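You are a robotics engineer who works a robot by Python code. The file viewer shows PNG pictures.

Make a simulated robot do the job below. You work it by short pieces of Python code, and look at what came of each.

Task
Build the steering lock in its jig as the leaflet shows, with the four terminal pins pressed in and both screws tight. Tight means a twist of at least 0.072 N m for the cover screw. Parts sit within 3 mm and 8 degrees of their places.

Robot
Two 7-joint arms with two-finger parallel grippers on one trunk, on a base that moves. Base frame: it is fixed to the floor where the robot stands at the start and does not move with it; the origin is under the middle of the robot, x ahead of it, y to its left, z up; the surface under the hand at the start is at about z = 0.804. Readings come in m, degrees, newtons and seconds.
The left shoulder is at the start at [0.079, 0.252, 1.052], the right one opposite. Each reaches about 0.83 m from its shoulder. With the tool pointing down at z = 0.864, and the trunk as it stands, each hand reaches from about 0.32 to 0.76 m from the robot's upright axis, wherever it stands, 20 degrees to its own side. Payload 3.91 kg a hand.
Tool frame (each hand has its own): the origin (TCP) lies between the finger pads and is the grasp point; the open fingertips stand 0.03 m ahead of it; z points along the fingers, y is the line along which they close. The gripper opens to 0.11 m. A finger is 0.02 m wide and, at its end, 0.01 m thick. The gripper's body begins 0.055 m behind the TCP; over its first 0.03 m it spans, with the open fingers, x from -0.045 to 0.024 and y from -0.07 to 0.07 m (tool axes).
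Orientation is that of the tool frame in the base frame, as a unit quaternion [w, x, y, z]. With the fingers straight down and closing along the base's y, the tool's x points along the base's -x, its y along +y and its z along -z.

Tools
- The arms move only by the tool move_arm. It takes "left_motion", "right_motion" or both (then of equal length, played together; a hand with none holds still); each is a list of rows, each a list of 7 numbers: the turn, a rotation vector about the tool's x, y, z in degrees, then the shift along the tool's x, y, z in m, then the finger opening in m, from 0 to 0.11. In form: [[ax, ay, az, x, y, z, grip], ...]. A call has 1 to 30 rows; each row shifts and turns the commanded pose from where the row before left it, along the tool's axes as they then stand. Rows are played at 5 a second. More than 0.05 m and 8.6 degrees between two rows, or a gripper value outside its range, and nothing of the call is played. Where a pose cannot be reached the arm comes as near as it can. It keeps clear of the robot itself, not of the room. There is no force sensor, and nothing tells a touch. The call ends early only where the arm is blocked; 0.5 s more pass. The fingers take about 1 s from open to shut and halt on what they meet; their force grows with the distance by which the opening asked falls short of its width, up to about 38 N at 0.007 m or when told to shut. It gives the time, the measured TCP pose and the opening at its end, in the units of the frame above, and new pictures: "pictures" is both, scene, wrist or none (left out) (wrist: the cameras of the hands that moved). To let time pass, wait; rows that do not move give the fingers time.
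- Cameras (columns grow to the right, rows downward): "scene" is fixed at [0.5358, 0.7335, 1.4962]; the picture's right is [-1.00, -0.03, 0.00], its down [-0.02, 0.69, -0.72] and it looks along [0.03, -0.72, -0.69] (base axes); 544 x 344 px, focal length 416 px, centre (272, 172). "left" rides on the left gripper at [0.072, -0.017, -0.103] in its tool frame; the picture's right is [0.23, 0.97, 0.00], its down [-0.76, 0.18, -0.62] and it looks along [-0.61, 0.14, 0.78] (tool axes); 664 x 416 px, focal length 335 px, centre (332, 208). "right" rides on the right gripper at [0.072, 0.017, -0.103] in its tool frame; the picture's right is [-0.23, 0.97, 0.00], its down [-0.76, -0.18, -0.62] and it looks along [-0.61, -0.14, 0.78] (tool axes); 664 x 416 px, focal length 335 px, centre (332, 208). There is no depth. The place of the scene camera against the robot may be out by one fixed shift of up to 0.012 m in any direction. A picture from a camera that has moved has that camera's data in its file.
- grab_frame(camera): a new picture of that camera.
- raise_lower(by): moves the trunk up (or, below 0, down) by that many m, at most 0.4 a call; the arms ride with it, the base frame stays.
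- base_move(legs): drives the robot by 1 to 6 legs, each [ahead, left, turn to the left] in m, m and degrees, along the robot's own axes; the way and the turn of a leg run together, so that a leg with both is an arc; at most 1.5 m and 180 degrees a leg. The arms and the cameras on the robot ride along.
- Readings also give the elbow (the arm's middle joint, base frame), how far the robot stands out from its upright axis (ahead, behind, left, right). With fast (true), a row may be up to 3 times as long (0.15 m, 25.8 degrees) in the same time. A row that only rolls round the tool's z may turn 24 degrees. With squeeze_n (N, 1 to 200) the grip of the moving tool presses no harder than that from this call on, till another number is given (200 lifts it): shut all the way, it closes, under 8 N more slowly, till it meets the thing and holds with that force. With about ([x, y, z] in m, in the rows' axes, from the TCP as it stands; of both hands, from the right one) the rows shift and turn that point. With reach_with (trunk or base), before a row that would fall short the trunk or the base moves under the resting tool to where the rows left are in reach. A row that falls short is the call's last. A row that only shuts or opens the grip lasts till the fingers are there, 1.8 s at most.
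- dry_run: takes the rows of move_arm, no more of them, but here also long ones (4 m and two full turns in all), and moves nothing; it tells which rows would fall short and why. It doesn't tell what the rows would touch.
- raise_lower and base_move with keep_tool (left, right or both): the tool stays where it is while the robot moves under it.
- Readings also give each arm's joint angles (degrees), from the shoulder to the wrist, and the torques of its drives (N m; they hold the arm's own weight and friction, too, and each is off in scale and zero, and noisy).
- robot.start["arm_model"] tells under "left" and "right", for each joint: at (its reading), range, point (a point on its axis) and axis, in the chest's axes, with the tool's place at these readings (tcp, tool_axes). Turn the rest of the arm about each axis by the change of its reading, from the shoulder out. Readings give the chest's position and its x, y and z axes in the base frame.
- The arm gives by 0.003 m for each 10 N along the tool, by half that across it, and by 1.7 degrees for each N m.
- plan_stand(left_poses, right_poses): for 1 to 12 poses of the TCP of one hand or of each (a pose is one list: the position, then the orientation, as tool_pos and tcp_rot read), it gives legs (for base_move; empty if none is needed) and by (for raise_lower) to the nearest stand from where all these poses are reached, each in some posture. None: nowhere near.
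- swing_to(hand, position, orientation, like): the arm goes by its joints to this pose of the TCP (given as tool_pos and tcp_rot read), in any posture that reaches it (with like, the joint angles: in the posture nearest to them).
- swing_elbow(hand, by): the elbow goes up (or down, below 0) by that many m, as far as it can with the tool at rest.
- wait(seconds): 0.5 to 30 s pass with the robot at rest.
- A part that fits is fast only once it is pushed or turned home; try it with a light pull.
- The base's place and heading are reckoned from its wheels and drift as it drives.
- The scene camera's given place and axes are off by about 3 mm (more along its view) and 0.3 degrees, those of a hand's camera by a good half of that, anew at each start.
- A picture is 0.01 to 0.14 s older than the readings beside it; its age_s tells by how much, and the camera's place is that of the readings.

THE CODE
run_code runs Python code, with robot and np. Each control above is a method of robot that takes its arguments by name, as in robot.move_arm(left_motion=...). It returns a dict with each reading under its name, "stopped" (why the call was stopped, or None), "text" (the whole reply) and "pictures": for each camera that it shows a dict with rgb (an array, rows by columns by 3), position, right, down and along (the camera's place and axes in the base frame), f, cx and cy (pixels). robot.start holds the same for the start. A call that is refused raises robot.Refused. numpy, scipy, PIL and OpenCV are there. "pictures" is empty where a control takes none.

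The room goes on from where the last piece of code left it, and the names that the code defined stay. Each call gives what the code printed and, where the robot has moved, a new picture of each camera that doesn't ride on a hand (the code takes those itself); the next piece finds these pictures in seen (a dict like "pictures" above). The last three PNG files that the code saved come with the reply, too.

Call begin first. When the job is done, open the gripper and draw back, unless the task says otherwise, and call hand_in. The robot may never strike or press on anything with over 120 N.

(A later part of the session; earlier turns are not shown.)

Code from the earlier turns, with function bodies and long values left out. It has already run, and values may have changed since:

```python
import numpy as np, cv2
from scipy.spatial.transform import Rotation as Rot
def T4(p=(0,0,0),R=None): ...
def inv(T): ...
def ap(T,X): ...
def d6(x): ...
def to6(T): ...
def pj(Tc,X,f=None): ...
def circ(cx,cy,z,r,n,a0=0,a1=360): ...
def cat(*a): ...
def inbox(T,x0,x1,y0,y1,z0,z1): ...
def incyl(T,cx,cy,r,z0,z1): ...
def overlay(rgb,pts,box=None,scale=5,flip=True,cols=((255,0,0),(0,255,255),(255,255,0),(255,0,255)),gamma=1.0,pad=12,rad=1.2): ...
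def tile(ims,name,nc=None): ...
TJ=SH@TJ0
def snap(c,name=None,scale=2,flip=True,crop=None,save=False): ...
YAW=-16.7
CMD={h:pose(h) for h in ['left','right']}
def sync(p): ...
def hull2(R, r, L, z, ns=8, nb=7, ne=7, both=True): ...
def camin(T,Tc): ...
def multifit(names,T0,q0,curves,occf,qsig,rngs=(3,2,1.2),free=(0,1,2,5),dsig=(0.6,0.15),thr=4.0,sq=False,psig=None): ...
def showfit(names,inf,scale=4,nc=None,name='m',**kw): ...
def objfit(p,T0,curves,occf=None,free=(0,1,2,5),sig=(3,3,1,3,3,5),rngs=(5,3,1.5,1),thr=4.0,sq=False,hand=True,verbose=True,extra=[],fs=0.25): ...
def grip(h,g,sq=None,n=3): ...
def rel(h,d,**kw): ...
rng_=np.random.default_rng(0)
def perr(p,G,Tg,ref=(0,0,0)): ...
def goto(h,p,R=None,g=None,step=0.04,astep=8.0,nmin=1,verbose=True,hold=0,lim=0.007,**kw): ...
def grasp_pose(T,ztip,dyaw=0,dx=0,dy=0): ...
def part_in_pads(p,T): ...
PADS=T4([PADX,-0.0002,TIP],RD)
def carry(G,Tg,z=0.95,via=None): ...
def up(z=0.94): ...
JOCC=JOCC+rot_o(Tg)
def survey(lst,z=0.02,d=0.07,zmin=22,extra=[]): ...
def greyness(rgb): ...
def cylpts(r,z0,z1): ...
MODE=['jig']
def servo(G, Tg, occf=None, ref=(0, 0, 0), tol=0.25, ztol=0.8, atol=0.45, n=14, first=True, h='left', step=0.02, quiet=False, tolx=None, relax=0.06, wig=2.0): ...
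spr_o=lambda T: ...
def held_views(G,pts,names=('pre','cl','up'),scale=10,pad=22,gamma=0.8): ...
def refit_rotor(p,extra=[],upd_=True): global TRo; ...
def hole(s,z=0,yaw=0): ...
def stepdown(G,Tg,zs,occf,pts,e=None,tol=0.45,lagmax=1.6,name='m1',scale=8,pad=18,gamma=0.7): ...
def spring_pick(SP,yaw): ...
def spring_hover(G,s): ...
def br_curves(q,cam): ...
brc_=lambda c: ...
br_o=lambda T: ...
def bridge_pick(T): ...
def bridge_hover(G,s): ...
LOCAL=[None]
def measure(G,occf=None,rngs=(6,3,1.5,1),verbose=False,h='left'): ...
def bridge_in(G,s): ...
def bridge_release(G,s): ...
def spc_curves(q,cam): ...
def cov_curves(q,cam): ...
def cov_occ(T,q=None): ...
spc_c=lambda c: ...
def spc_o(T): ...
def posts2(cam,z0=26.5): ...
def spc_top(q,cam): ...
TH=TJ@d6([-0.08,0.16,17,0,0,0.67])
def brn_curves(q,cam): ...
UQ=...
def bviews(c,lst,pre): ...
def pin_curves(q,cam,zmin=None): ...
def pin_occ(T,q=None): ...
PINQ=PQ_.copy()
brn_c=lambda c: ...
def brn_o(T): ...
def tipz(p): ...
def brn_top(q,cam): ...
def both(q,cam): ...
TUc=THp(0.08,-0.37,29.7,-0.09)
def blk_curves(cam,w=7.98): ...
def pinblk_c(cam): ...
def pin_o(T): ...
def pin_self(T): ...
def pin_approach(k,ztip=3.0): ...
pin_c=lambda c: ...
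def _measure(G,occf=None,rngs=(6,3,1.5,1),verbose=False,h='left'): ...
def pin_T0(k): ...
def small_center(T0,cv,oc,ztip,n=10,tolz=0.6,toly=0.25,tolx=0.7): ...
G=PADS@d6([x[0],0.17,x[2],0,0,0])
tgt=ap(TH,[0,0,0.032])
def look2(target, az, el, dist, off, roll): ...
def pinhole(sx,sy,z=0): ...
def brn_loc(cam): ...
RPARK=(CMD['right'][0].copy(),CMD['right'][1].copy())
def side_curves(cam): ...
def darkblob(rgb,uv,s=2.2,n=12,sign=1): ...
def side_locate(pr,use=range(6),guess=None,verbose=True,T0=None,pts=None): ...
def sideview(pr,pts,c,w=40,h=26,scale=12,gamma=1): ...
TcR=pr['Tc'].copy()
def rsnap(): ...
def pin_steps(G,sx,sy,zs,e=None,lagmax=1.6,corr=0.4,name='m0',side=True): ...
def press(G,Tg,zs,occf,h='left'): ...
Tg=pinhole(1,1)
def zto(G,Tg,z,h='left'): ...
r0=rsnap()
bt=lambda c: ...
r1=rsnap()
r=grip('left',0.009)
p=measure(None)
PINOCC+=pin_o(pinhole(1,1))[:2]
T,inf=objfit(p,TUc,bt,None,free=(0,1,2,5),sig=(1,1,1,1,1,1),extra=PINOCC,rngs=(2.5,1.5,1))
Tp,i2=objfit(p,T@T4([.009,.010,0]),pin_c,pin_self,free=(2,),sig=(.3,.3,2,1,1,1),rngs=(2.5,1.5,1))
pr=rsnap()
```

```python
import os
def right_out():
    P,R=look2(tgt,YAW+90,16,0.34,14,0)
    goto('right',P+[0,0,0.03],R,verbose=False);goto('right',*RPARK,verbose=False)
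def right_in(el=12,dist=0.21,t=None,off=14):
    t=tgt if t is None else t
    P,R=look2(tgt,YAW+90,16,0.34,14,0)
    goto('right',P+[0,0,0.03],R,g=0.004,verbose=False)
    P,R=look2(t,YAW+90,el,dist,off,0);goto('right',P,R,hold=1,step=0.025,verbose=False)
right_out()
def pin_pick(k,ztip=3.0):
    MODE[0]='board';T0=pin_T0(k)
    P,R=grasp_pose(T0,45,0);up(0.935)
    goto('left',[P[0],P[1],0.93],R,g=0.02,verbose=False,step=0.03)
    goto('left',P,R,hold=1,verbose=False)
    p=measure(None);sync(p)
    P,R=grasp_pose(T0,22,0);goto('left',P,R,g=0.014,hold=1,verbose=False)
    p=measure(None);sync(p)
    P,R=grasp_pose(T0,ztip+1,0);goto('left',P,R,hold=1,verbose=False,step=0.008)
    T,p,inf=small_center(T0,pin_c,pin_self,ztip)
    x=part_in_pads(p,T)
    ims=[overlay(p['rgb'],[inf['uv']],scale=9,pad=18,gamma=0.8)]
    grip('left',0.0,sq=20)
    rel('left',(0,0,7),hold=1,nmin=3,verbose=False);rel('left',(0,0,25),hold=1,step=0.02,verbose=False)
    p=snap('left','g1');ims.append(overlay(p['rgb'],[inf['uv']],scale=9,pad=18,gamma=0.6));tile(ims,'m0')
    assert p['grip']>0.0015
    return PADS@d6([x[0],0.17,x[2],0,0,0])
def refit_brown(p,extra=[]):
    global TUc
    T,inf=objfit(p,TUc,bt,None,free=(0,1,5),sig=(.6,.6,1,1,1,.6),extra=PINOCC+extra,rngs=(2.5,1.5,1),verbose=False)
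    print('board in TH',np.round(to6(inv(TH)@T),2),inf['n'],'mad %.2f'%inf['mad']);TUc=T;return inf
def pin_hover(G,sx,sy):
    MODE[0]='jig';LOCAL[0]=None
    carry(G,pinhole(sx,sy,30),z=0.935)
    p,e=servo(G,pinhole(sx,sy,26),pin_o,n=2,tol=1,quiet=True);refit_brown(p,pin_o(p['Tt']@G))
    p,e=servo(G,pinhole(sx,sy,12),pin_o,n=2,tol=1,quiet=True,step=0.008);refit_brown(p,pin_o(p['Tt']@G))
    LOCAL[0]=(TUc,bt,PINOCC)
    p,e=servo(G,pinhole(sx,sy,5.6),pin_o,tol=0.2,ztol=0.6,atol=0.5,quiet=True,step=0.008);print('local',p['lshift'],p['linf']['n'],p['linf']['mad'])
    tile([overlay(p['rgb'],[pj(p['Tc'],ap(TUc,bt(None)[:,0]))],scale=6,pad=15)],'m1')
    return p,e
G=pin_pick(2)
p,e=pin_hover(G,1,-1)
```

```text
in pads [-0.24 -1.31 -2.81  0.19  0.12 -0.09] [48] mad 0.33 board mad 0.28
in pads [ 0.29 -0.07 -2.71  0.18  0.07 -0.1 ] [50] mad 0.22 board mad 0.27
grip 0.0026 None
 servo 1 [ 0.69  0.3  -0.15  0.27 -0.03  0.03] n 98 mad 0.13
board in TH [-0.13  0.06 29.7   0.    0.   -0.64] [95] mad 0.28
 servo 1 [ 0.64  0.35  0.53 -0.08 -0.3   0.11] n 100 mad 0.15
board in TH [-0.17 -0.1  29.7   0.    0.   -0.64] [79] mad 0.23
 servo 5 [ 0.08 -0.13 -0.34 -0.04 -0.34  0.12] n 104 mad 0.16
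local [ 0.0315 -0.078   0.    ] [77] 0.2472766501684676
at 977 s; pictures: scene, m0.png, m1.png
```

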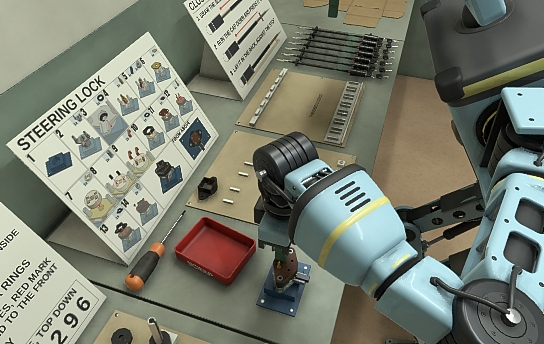

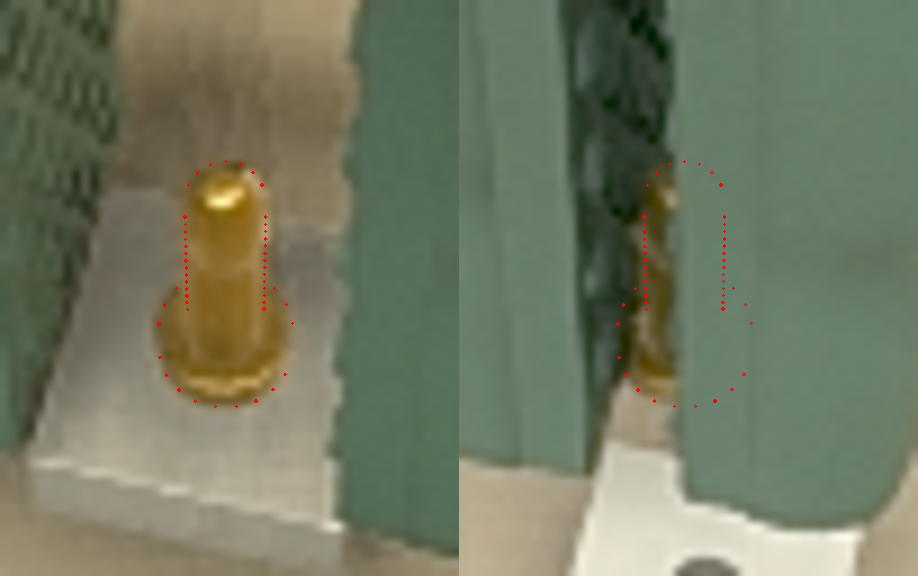

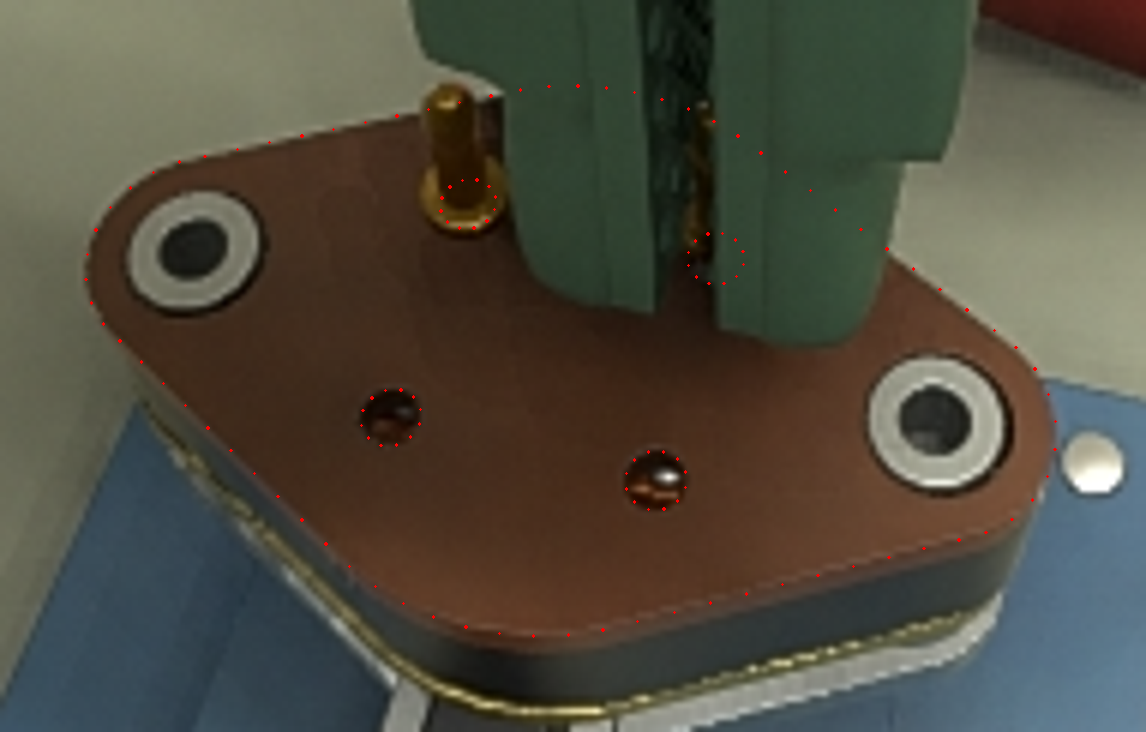

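```python
def pin_insert(G,sx,sy,e):
    Tg=pinhole(sx,sy)
    p,e=pin_steps(G,sx,sy,[4.2,3,2,1],e=e,side=False)
    if e[2]>2.3: print('NOT IN');return False
    LOCAL[0]=None
    grip('left',0.0,sq=200,n=2)
    out=press(G,Tg,[-0.5,-2,-4,-6,-8],pin_o)
    zto(G,Tg,0.2)
    p=measure(G,pin_o);z0=perr(p,G,Tg)[2]
    T0,inf=objfit(p,TUc,bt,None,free=range(6),sig=(1,1,1,1,1,1),extra=pin_o(p['Tt']@G)+PINOCC,rngs=(2.5,1.5,1))
    i0=overlay(p['rgb'],[inf['uv']],scale=5,pad=15)
    for zz in (2.0,2.6):
        zto(G,Tg,zz)
        p=measure(G,pin_o);z1=perr(p,G,Tg)[2]
        if z1-z0>0.8:break
    T1,inf=objfit(p,T0,bt,None,free=range(6),sig=(1,1,2,3,3,1),extra=pin_o(p['Tt']@G)+PINOCC,rngs=(3,1.5,1))
    print('hand rose %.2f board rose %.2f'%(z1-z0,(T1[2,3]-T0[2,3])*1e3))
    tile([i0,overlay(p['rgb'],[inf['uv']],scale=5,pad=15)],'m0')
    zto(G,Tg,-1.0);zto(G,Tg,0.2)
    return True
def pin_release(sx,sy):
    r=grip('left',0.0085);assert r['left_grip_width']>0.0065
    rel('left',(0,0,22),hold=1,step=0.008,verbose=False)
    grip('left',0.03)
    p=measure(None);sync(p)
    PINOCC.extend(pin_o(pinhole(sx,sy))[:2])
    inf=refit_brown(p)
    Tp,i2=objfit(p,pinhole(sx,sy),pin_c,pin_self,free=(2,),sig=(.3,.3,2,1,1,1),rngs=(2.5,1.5,1))
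    tile([overlay(p['rgb'],[inf['uv'],i2['uv']],scale=6,pad=25)],'m2')
ok=pin_insert(G,1,-1,e)
```

```text
z cmd 4.2 is [ 0.13 -0.2   3.68 -0.04 -0.36  0.09] lag -0.52  tq [11.99, 2.6, 7.85, 1.47]
 z cmd 3.0 is [ 0.06 -0.15  2.51 -0.08 -0.32  0.1 ] lag -0.49  tq [11.33, 2.41, 8.02, 1.33]
 z cmd 2.0 is [ 0.01 -0.13  1.5  -0.15 -0.38  0.1 ] lag -0.50  tq [11.49, 2.57, 7.69, 1.61]
 z cmd 1.0 is [-0.05 -0.14  0.41 -0.15 -0.36  0.08] lag -0.59  tq [11.83, 2.61, 7.64, 1.69]
grip 0.0026 None
 z cmd -0.5 is [-0.11 -0.1   0.11 -0.17 -0.12  0.1 ] ~N 2.0 grip 0.0026 tq [10.43, 1.84, 7.19, 1.61] [0 0]
 z cmd -2.0 is [-0.13 -0.05  0.25 -0.13 -0.18  0.11] ~N 7.4 grip 0.0026 tq [10.07, 1.85, 6.38, 1.0] [0 0]
 z cmd -4.0 is [-0.1  -0.04  0.24 -0.14 -0.27  0.11] ~N 14.0 grip 0.0026 tq [8.15, 1.8, 5.32, 1.41] [0 0]
 z cmd -6.0 is [ 0.11 -0.01  0.2  -0.15 -0.3   0.13] ~N 20.4 grip 0.0026 tq [6.73, 1.11, 4.19, 1.16] [0 0]
 z cmd -8.0 is [ 0.04 -0.18  0.14 -0.06 -0.48  0.15] ~N 26.9 grip 0.0026 tq [5.24, 1.87, 2.9, 1.84] [0 0]
objfit [ 0.35 -0.5  -0.35  0.2   0.18 -0.05] sd [0.07 0.05 0.17 0.23 0.4  0.13] n [77] mad 0.19
objfit [-0.07  0.02  0.78 -0.36 -0.11 -0.  ] sd [0.08 0.05 0.18 0.23 0.43 0.13] n [76] mad 0.16
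hand rose 0.81 board rose 0.78
at 985 s; pictures: scene, m0.png
```

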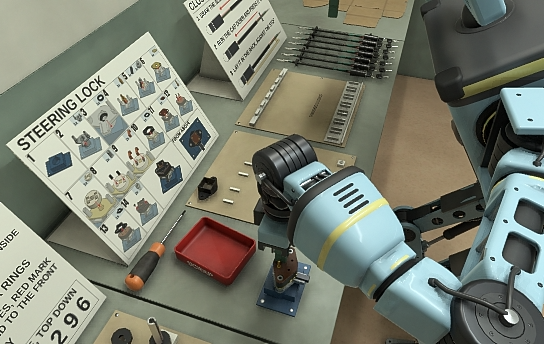

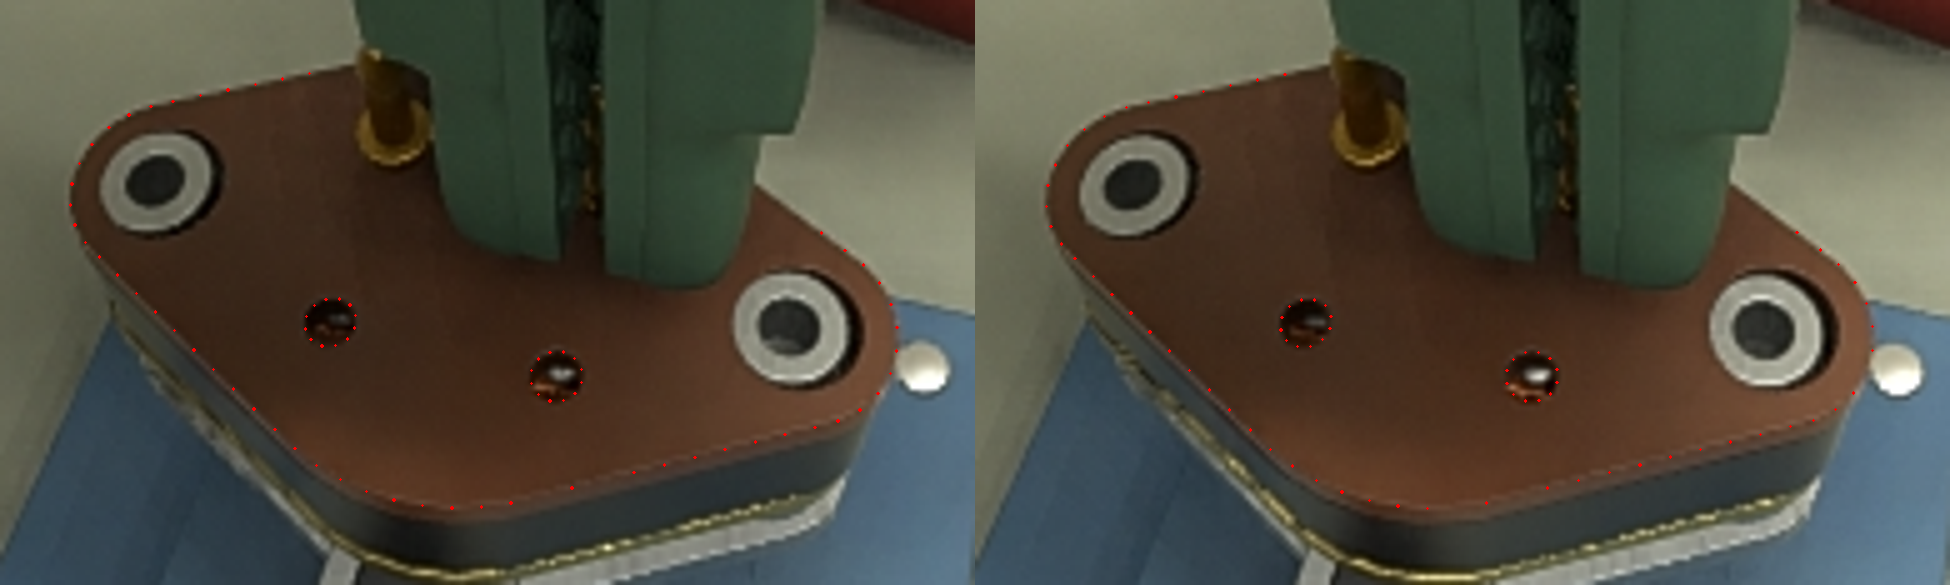

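```python
pin_release(1,-1)
G=pin_pick(3)
p,e=pin_hover(G,-1,1)
```

```text
grip 0.009 None
grip 0.0299 None
board in TH [ 0.03  0.17 29.7   0.    0.   -1.19] [89] mad 0.26
objfit [1.08] sd [0.21] n [50] mad 0.39
in pads [-0.57 -0.22 -4.05 -0.23 -0.18 -0.15] [51] mad 0.28 board mad 0.24
in pads [ 0.16  0.63 -3.32 -0.23 -0.27 -0.13] [50] mad 0.45 board mad 0.28
in pads [ 0.13  0.71 -3.25 -0.22 -0.24 -0.15] [51] mad 0.28 board mad 0.25
in pads [ 0.2   0.71 -3.24 -0.23 -0.27 -0.15] [50] mad 0.30 board mad 0.24
in pads [ 0.49 -0.33 -3.26 -0.21 -0.23 -0.14] [48] mad 0.26 board mad 0.22
in pads [-0.43 -0.66 -3.19 -0.22 -0.26 -0.14] [50] mad 0.26 board mad 0.24
in pads [ 0.08  0.8  -4.3  -0.23 -0.23 -0.14] [51] mad 0.28 board mad 0.22
in pads [ 0.47 -0.27 -2.19 -0.23 -0.3  -0.18] [51] mad 0.40 board mad 0.23
in pads [-0.85  0.54 -3.18 -0.23 -0.29 -0.14] [49] mad 0.38 board mad 0.27
in pads [ 0.11  0.86 -3.29 -0.22 -0.23 -0.14] [48] mad 0.18 board mad 0.24
grip 0.0025 None
 servo 1 [0.03 0.24 0.23 0.29 0.24 0.17] n 113 mad 0.13
board in TH [ 0.21  0.34 29.7   0.    0.   -1.23] [72] mad 0.26
 servo 0 [ 0.43  0.28 -0.17 -0.14  0.01 -0.22] n 112 mad 0.15
board in TH [ 0.18  0.29 29.7   0.    0.   -1.23] [60] mad 0.18
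 servo 13 [-0.43 -0.65 -0.2  -0.12  0.12 -0.23] n 109 mad 0.14
local [0.0731 0.0138 0.    ] [56] 0.219601756680909
at 1017 s; pictures: scene, m2.png, m0.png, m1.png
```

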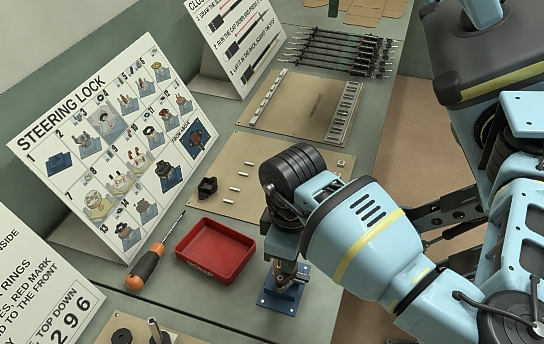

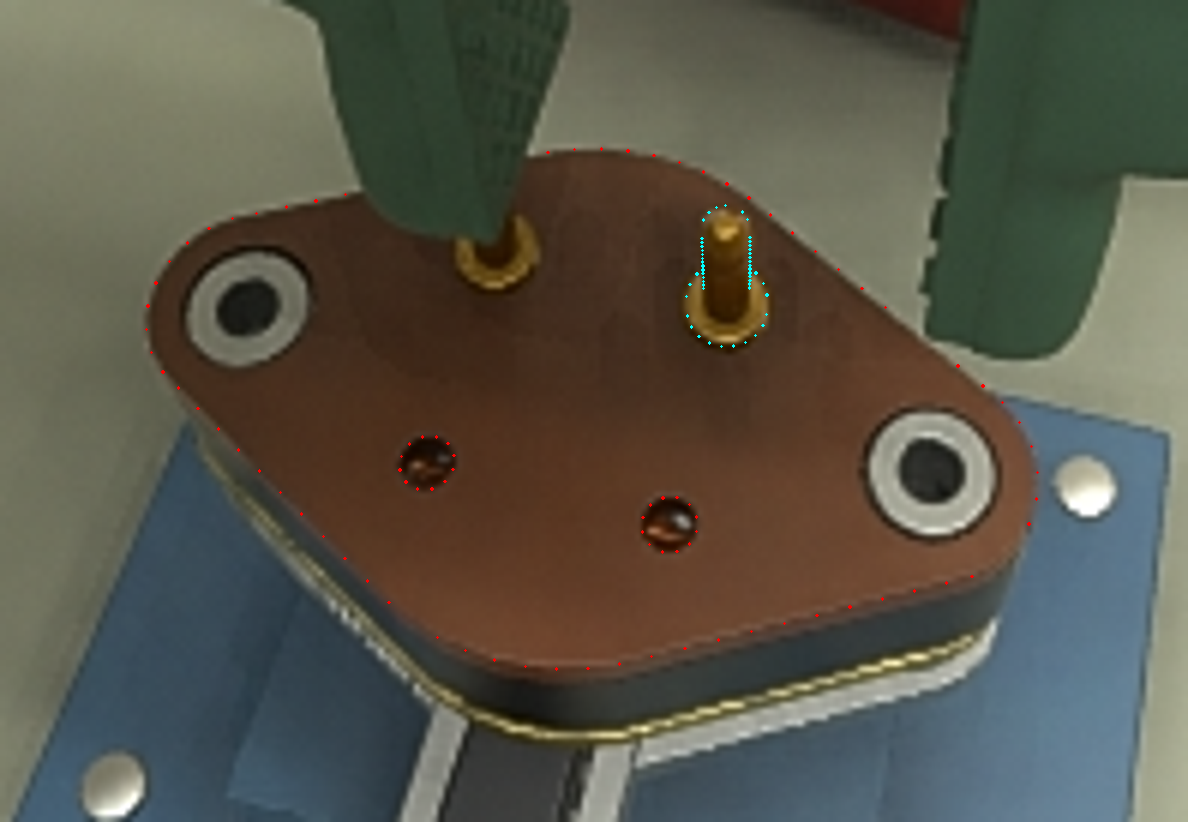

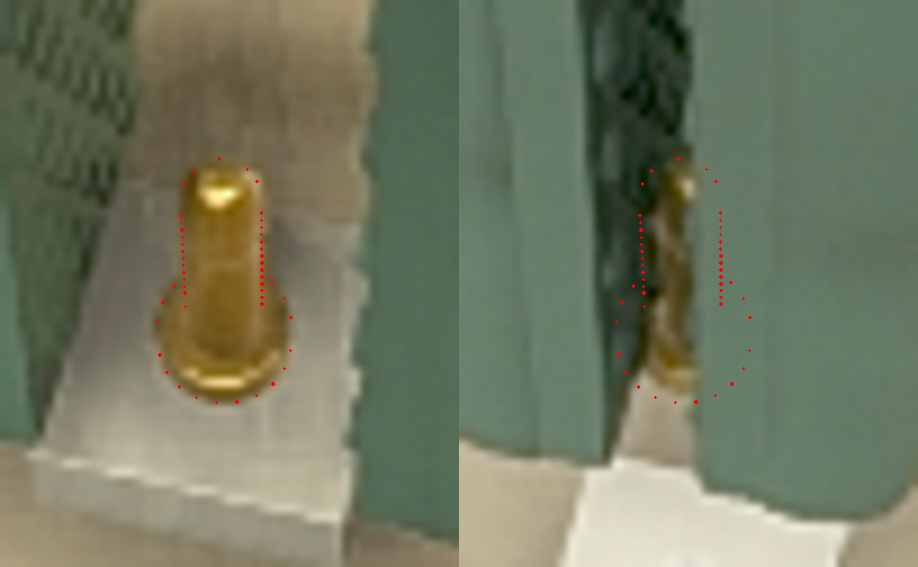

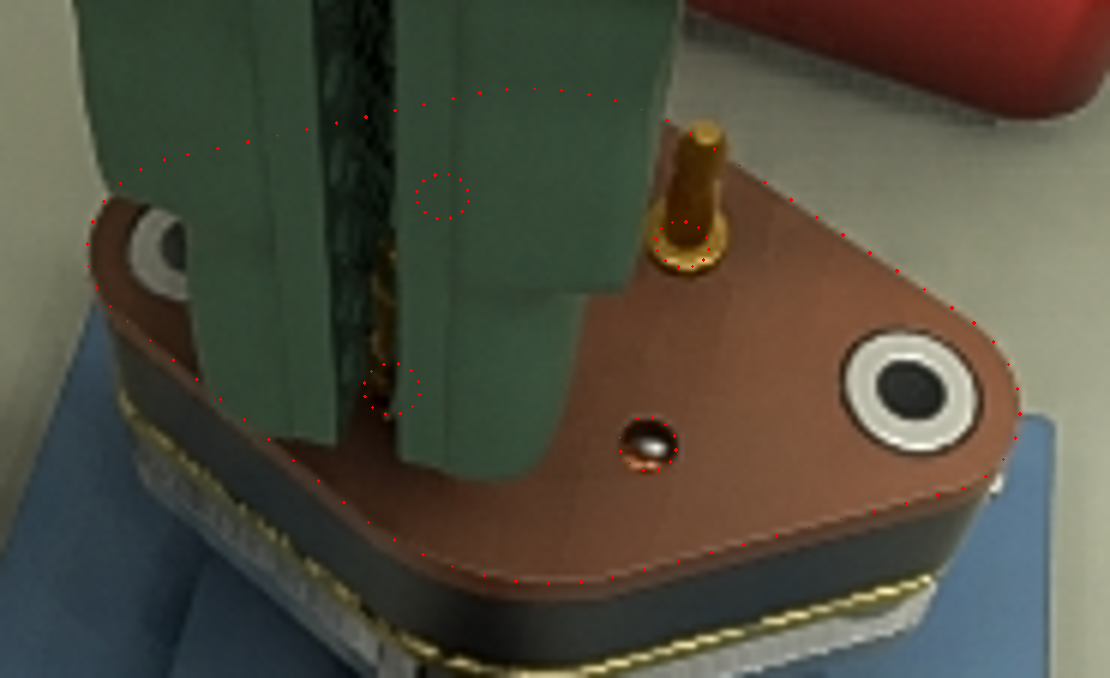

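```python
def fine(G,Tg,occf,ref,tol=0.2,ztol=0.6,amax=0.85,n=24,h='left',yawfree=True,verbose=False,meas=None):
    meas=meas or (lambda: measure(G,occf,h=h))
    lev=abs((G@np.r_[np.array(ref)*1e-3,1])[2])*1e3*np.radians(0.5)
    for k in range(n):
        p=meas();e=perr(p,G,Tg,ref);sync(p)
        if verbose: print('  fine',k,np.round(e,2))
        t=tol*(1+max(0,k-10)*0.05)
        if np.hypot(*e[:2])<t and abs(e[2])<ztol and np.abs(e[3:5]).max()<amax or k==n-1:break
        P,R=CMD[h];done=False
        if abs(e[2])<ztol and np.abs(e[:2]).max()<0.55 and np.abs(e[3:5]).max()<amax:
            # tilt about the TCP: +rx moves a point below it towards +y, +ry towards -x
            rx=-0.5*np.sign(e[1])*(abs(e[1])>lev*0.55);ry=0.5*np.sign(e[0])*(abs(e[0])>lev*0.55)
            if (rx or ry) and abs(e[3]+rx)<amax and abs(e[4]+ry)<amax:
                goto(h,P,Rot.from_rotvec(np.radians(TJ[:3,:3]@[rx,ry,0])).as_matrix()@R,hold=1,verbose=False);done=True
        if not done:
            rv=np.where(np.abs(e[3:])>0.45,-e[3:],0)
            if k>=3 and k%2: rv[:2]=-e[3:5]+rng_.uniform(-0.45,0.45,2)
            dR=Rot.from_rotvec(np.radians(TJ[:3,:3]@rv)).as_matrix();d=-e[:3].copy()
            if abs(d[2])<min(0.55,ztol):d[2]=0
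            c=ap(p['Tt']@G,np.array(ref)*1e-3)
            goto(h,c+dR@(P-c)+TJ[:3,:3]@d*1e-3,dR@R,hold=1,verbose=False)
    print(' fine',k,np.round(e,2));return p,e
p,e=fine(G,pinhole(-1,1,5.6),pin_o,(0,0,-3.7),verbose=True)
```

```text
fine 0 [-0.44 -0.66 -0.2  -0.12  0.12 -0.23]
  fine 1 [ 0.2   0.67 -0.13 -0.07  0.11 -0.22]
  fine 2 [-0.41 -0.53 -0.11  0.04  0.12 -0.21]
  fine 3 [-0.48 -0.75 -0.3   0.53 -0.2  -0.25]
  fine 4 [ 0.28  0.58 -0.16  0.   -0.45 -0.25]
  fine 5 [ 0.12  0.5  -0.24  0.07 -0.41 -0.23]
  fine 6 [ 0.2   0.47 -0.14 -0.43 -0.59 -0.25]
  fine 7 [ 0.47 -0.4  -0.24 -0.56 -0.02 -0.2 ]
  fine 8 [ 0.39 -0.38  0.72 -0.24  0.52 -0.24]
  fine 9 [-0.26  0.7   0.41 -0.11  0.09 -0.21]
  fine 10 [ 0.13 -0.24  0.38 -0.04  0.16 -0.21]
  fine 11 [ 0.09 -0.28  0.4   0.41  0.24 -0.2 ]
  fine 12 [-0.18  0.66 -0.66  0.17  0.61 -0.23]
  fine 13 [ 0.08 -0.51 -0.55  0.01  0.03 -0.2 ]
  fine 14 [ 0.17 -0.68 -0.06  0.62 -0.13 -0.22]
  fine 15 [-0.22  0.51 -0.11 -0.09  0.01 -0.25]
  fine 16 [ 0.01  0.36 -0.13 -0.43 -0.55 -0.26]
  fine 17 [-0.64 -0.9  -0.13 -0.5  -0.1  -0.23]
  fine 18 [ 1.13 -0.1  -0.2  -0.04  0.06 -0.24]
  fine 19 [-0.17  0.56 -0.17 -0.1   0.02 -0.25]
  fine 20 [ 0.21 -0.38 -0.24  0.02  0.16 -0.22]
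  fine 21 [ 0.33 -0.62 -0.27  0.59  0.81 -0.25]
  fine 22 [-0.47  1.02 -0.16  0.36  0.15 -0.27]
  fine 23 [-1.   -0.29 -0.22  0.35  0.18 -0.24]
 fine 23 [-1.   -0.29 -0.22  0.35  0.18 -0.24]
at 1029 s; pictures: scene
```

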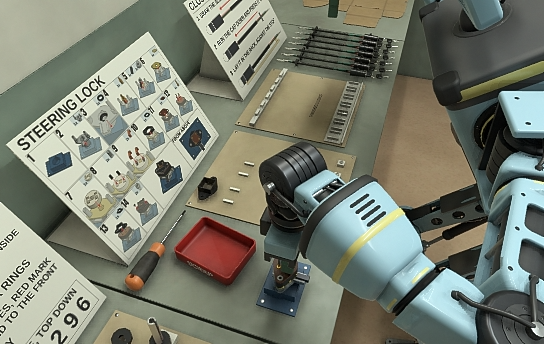

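```python
for rep in range(3):
    p,e=servo(G,pinhole(-1,1,5.6),pin_o,tol=0.36,ztol=0.7,atol=0.55,quiet=True,step=0.008,relax=0.01,n=16)
    if np.hypot(*e[:2])<0.4:break
if np.hypot(*e[:2])<0.4: ok=pin_insert(G,-1,1,e)
```

```text
servo 1 [-0.02  0.01 -0.14 -0.09  0.05  0.27] n 113 mad 0.13
 z cmd 4.2 is [-0.96 -0.4   4.37 -0.12  0.08  0.25] lag 0.17  tq [10.62, 2.34, 7.6, 1.43]
 z cmd 3.0 is [ 0.28  0.18  3.23 -0.08  0.09  0.25] lag 0.23  tq [10.79, 1.8, 7.85, 0.8]
 z cmd 2.0 is [ 0.18  0.06  2.93 -0.1   0.04  0.25] lag 0.93  tq [10.27, 2.55, 7.42, 1.7]
 z cmd 1.0 is [-0.09 -0.06  1.77 -0.02  0.09  0.28] lag 0.77  tq [10.28, 2.26, 7.89, 1.37]
grip 0.0026 None
 z cmd -0.5 is [ 0.88  0.31  0.76 -0.01 -0.21  0.26] ~N 4.1 grip 0.0026 tq [10.49, 1.35, 7.79, 1.35] [0 0]
 z cmd -2.0 is [ 0.36  0.05  0.29  0.11 -0.25  0.25] ~N 7.6 grip 0.0026 tq [9.85, 2.51, 7.07, 1.15] [0 0]
 z cmd -4.0 is [ 0.32  0.04  0.25  0.17 -0.36  0.27] ~N 14.0 grip 0.0026 tq [8.09, 2.31, 6.19, 1.29] [0 0]
 z cmd -6.0 is [ 0.37  0.13  0.19  0.14 -0.36  0.28] ~N 20.4 grip 0.0026 tq [6.62, 1.37, 4.66, 1.38] [0 0]
 z cmd -8.0 is [ 0.33  0.11  0.16  0.18 -0.36  0.32] ~N 26.9 grip 0.0026 tq [5.03, 1.18, 3.0, 1.73] [0 0]
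objfit [-0.61  0.84  2.01 -1.33  0.63 -0.46] sd [0.24 0.07 0.54 0.63 0.42 0.31] n [46] mad 0.17
objfit [-0.66  0.08  2.28  0.64  0.75  0.25] sd [0.33 0.07 0.72 0.81 0.46 0.38] n [47] mad 0.21
hand rose 1.34 board rose 2.29
at 1038 s; pictures: scene, m0.png
```

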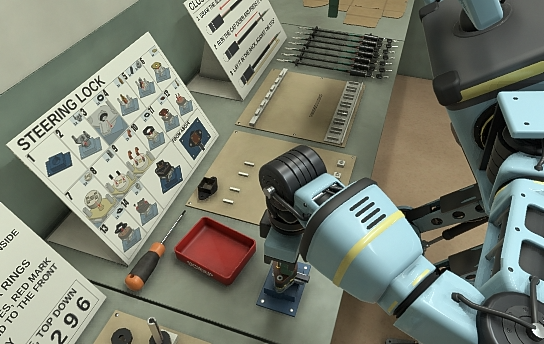

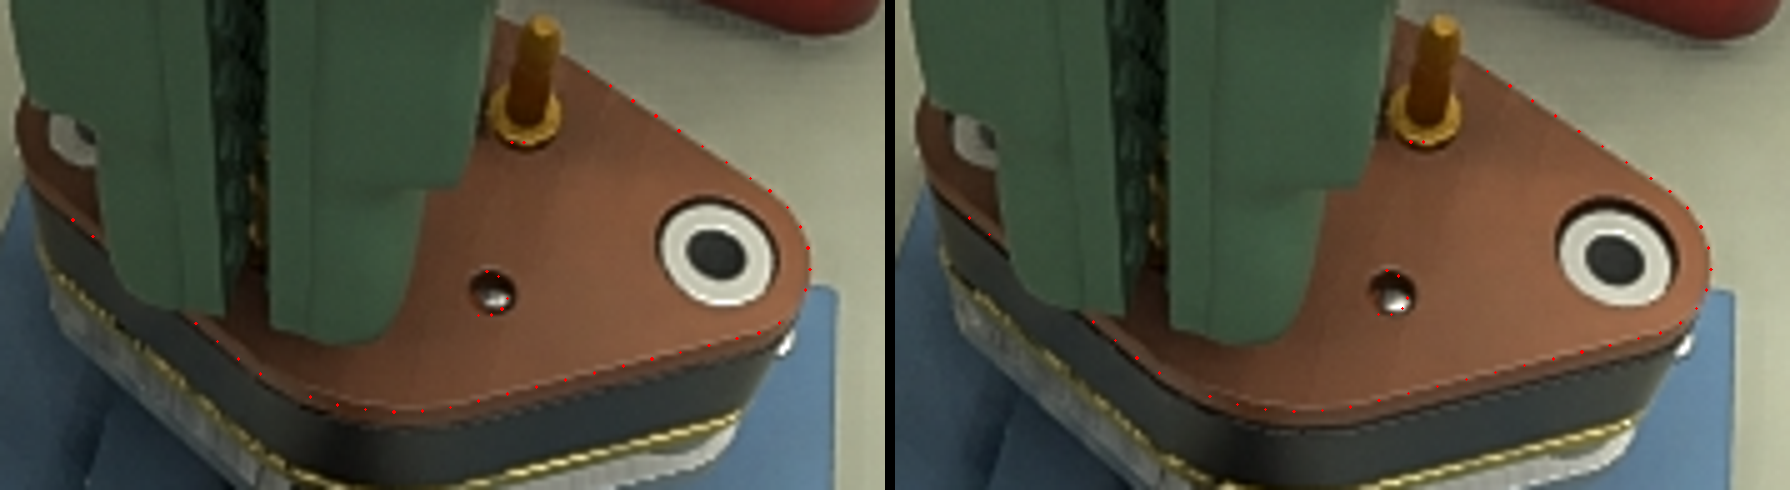

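```python
pin_release(-1,1)
G=pin_pick(4)
p,e=pin_hover(G,-1,-1)
```

```text
grip 0.009 None
grip 0.0301 None
board in TH [ 0.62  0.61 29.7   0.    0.   -1.09] [59] mad 0.23
objfit [1.12] sd [0.21] n [49] mad 0.23
in pads [-0.2  -0.92 -3.73 -0.12  0.03  0.01] [49] mad 0.41 board mad 0.23
in pads [ 0.13  0.95 -2.41 -0.11  0.08 -0.04] [45] mad 0.25 board mad 0.23
in pads [ 0.26  1.11 -2.4  -0.11  0.07 -0.01] [45] mad 0.53 board mad 0.26
in pads [-0.41 -0.3  -2.44 -0.11  0.07  0.  ] [50] mad 0.32 board mad 0.27
in pads [-0.37 -0.2  -2.39 -0.12  0.08 -0.02] [51] mad 0.33 board mad 0.25
in pads [ 0.23  1.04 -2.47 -0.11  0.08 -0.04] [48] mad 0.28 board mad 0.26
in pads [-0.43 -0.12 -2.45 -0.11  0.08  0.01] [50] mad 0.25 board mad 0.27
in pads [-0.42 -0.12 -2.42 -0.12  0.06 -0.02] [50] mad 0.22 board mad 0.26
in pads [ 1.    0.29 -2.48 -0.12  0.08 -0.05] [49] mad 0.28 board mad 0.25
in pads [ 0.12  0.01 -2.47 -0.12  0.05  0.01] [50] mad 0.20 board mad 0.26
grip 0.0028 None
 servo 1 [-0.1  -0.09  0.03  0.14  0.33 -0.31] n 121 mad 0.13
board in TH [ 0.64  0.55 29.7   0.    0.   -1.27] [60] mad 0.20
 servo 0 [ 0.25 -0.44 -0.04 -0.1  -0.17 -0.09] n 124 mad 0.15
board in TH [ 0.67  0.46 29.7   0.    0.   -1.19] [49] mad 0.26
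 servo 1 [ 0.08 -0.17 -0.34  0.14  0.2  -0.31] n 121 mad 0.14
local [ 0.0902 -0.0438  0.    ] [41] 0.2898384877197022
at 1061 s; pictures: scene, m2.png, m0.png, m1.png
```

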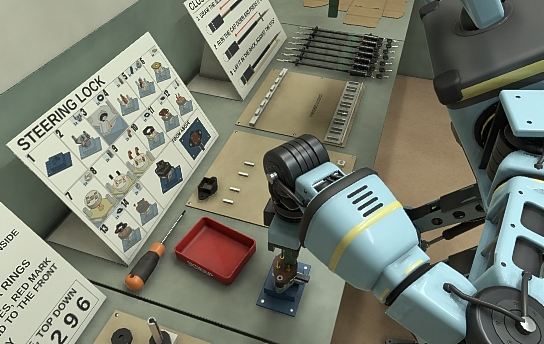

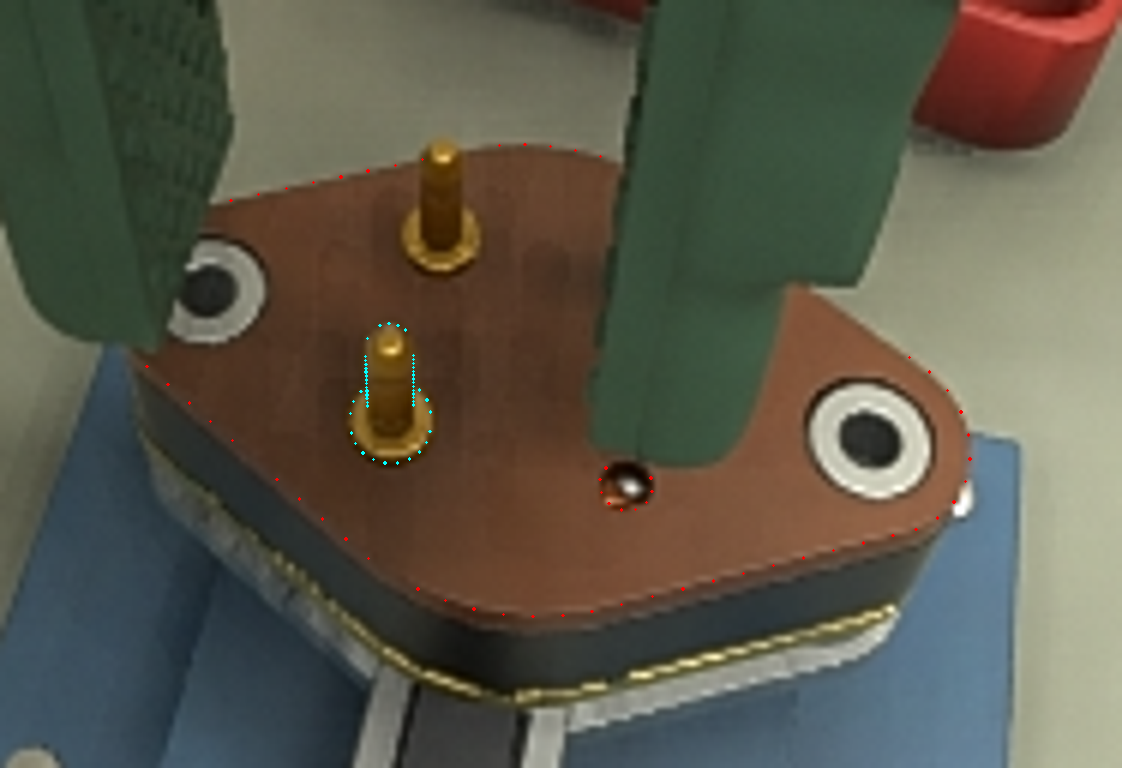

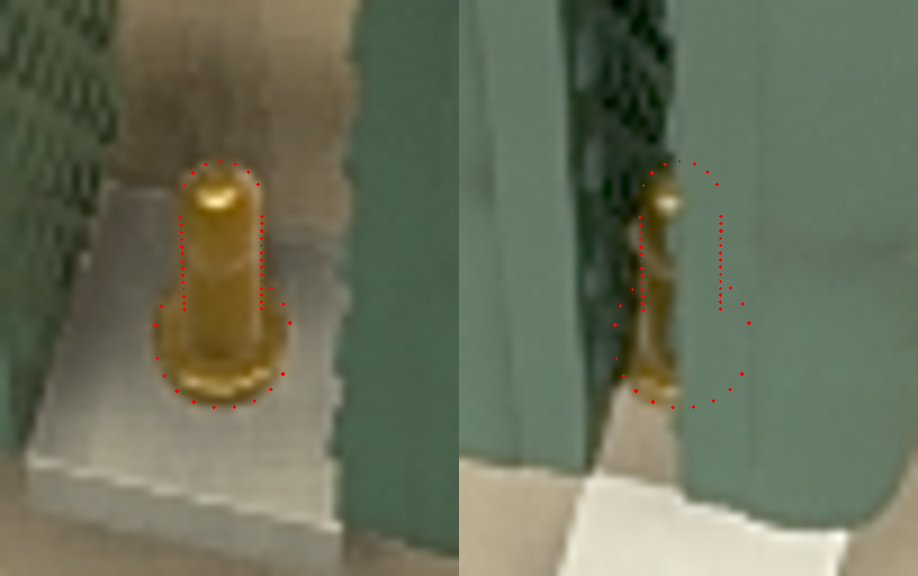

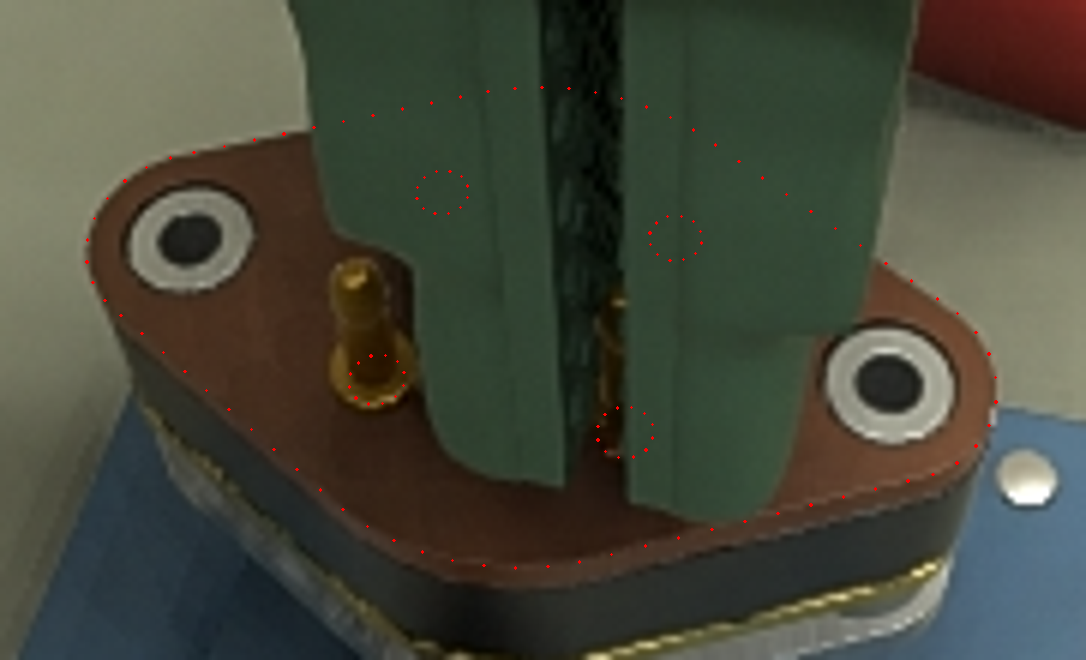

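```python
ok=pin_insert(G,-1,-1,e)
```

```text
z cmd 4.2 is [ 0.06 -0.21  4.15  0.12  0.2  -0.31] lag -0.05  tq [10.5, 2.61, 7.73, 1.23]
 z cmd 3.0 is [ 0.08 -0.24  3.06  0.06  0.14 -0.29] lag 0.06  tq [10.76, 2.13, 7.6, 1.25]
local weak [40] 0.4080162046175155
 z cmd 2.0 is [-0.33  0.53  1.97  0.13  0.14 -0.29] lag -0.03  tq [10.75, 2.31, 7.98, 1.2]
 z cmd 1.0 is [ 0.37  0.26  1.07  0.05  0.18 -0.27] lag 0.07  tq [10.38, 1.99, 7.71, 0.84]
grip 0.0025 None
 z cmd -0.5 is [-0.11  0.63  0.65  0.11  0.14 -0.28] ~N 3.8 grip 0.0025 tq [9.88, 2.6, 7.43, 1.68] [0 0]
 z cmd -2.0 is [ 0.02  0.52  0.66  0.17  0.24 -0.23] ~N 8.8 grip 0.0025 tq [9.4, 1.01, 6.15, 0.91] [0 0]
 z cmd -4.0 is [ 0.02  0.15  0.58  0.25  0.11 -0.2 ] ~N 15.1 grip 0.0025 tq [7.51, 1.07, 5.16, 1.76] [0 0]
 z cmd -6.0 is [ 0.05  0.4   0.54  0.2   0.09 -0.24] ~N 21.6 grip 0.0025 tq [6.09, 1.19, 3.97, 0.78] [0 0]
 z cmd -8.0 is [ 0.07  0.38  0.48  0.23  0.04 -0.24] ~N 28.0 grip 0.0025 tq [4.24, 0.88, 2.75, 0.99] [0 0]
objfit [ 0.07  0.23  0.12 -0.39  0.91 -0.47] sd [0.15 0.07 0.27 0.43 0.48 0.33] n [40] mad 0.15
objfit [-1.37 -0.7   2.86 -2.07  0.13 -0.93] sd [0.14 0.06 0.24 0.41 0.61 0.3 ] n [46] mad 0.23
hand rose 0.89 board rose 2.88
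at 1070 s; pictures: scene, m0.png
```

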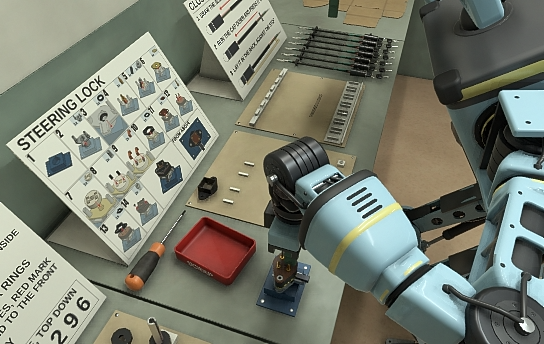

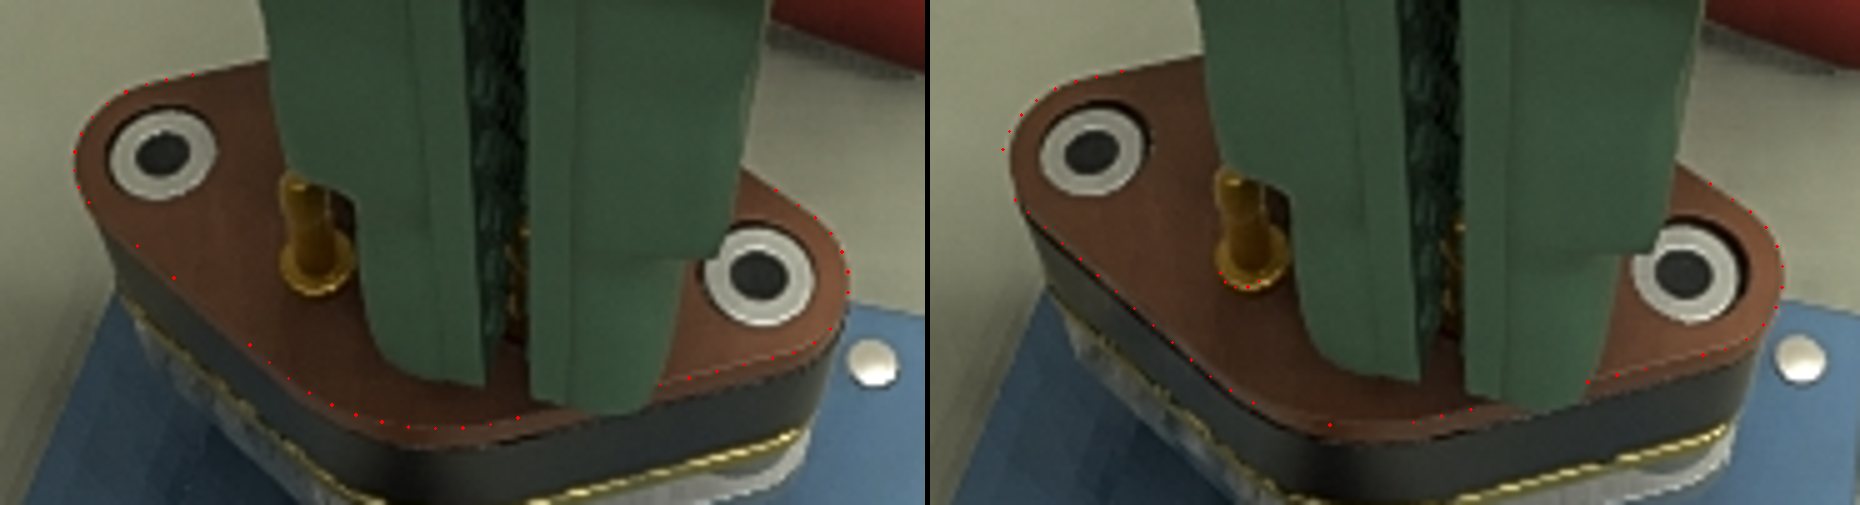

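```python
pin_release(-1,-1)
rel('left',(0,0,15),verbose=False);grip('left',0.09)
JOCC.append(inbox(TH,-11.5,11.5,-12.5,12.5,29,46))
VV=survey([(YAW+90,0),(YAW+45,0),(YAW,0),(YAW-45,0),(YAW,28),(YAW+60,25)],z=0.035,d=0.062,zmin=None)
def allc(q,cam):
    c=[hull2(UQ[0],UQ[1],29,0,10,9,9)]
    c+=[cat(circ(q[0],q[1]+s*29,q[2],2.57,14),circ(q[0],q[1]+s*29,q[2],4.95,14)) for s in(1,-1)]
    for i,(sx,sy) in enumerate([(1,1),(1,-1),(-1,1),(-1,-1)]):
        o=np.array([sx*9,sy*10,q[3+i]]);c.append(pin_curves(PINQ,np.array(cam)-o)+o*1e-3)
    return cat(*c)
def allo(T,q): return [incyl(T,sx*9,sy*10,1.7,2.2,14.5) for sx in(1,-1) for sy in(1,-1)]
TUc,q,inf=multifit(VV,TUc,np.array([0,0,0.2,.3,.3,.3,.3]),allc,allo,1.0,free=range(6),rngs=(2,1.5,1.2))
print('board in TH',to6(inv(TH)@TUc),'posts rel, pin heights',q,inf['sd'][:13]);showfit(VV,inf,scale=3.5,nc=3,name='m0',gamma=0.8)
TH=TUc@d6([q[0],q[1],q[2]-29.92,0,0,0]);x=to6(inv(TJ)@TH);print('TH',x)
```

```text
grip 0.0089 None
grip 0.0299 None
board in TH [ 0.5   0.44 29.7   0.    0.   -1.29] [45] mad 0.21
objfit [0.99] sd [0.16] n [50] mad 0.43
grip 0.0896 None
locate [ 0.39  0.95 -1.15  0.06 -0.2   0.28] n [110] mad 0.14 sd [0.05 0.06 0.18 0.13 0.12 0.05]
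locate [-0.21 -0.12  0.06 -0.02 -0.12 -0.49] n [101] mad 0.11 sd [0.05 0.04 0.15 0.1  0.14 0.05]
locate [ 0.11 -0.26  0.14 -0.1   0.12  0.22] n [113] mad 0.15 sd [0.05 0.06 0.14 0.12 0.14 0.05]
locate [-0.99 -0.07  0.32 -0.07  0.09 -0.13] n [96] mad 0.12 sd [0.05 0.06 0.15 0.15 0.12 0.06]
locate [0.33 0.01 1.43 0.2  0.15 0.31] n [67] mad 0.15 sd [0.1  0.05 0.13 0.09 0.17 0.09]
locate [ 0.22  0.28 -1.47 -0.14 -0.2  -0.14] n [53] mad 0.14 sd [0.12 0.13 0.22 0.12 0.22 0.12]
fit n [319, 324, 324, 330, 318, 315] mad 0.27
board in TH [ 0.336   0.6454 29.7587 -0.1796  0.3687 -1.2594] posts rel, pin heights [-0.0964 -0.2191  0.1417  0.4962  0.4787  0.4562  0.4272] [0.0215 0.0198 0.0414 0.0514 0.0587 0.0566 0.0554 0.0421 0.0413 0.0613 0.0402 0.0669 0.0263]
TH [-0.0418  0.4977 16.9824 -0.1817  0.3676 -0.5894]
at 1086 s; pictures: scene, m2.png, m0.png
```

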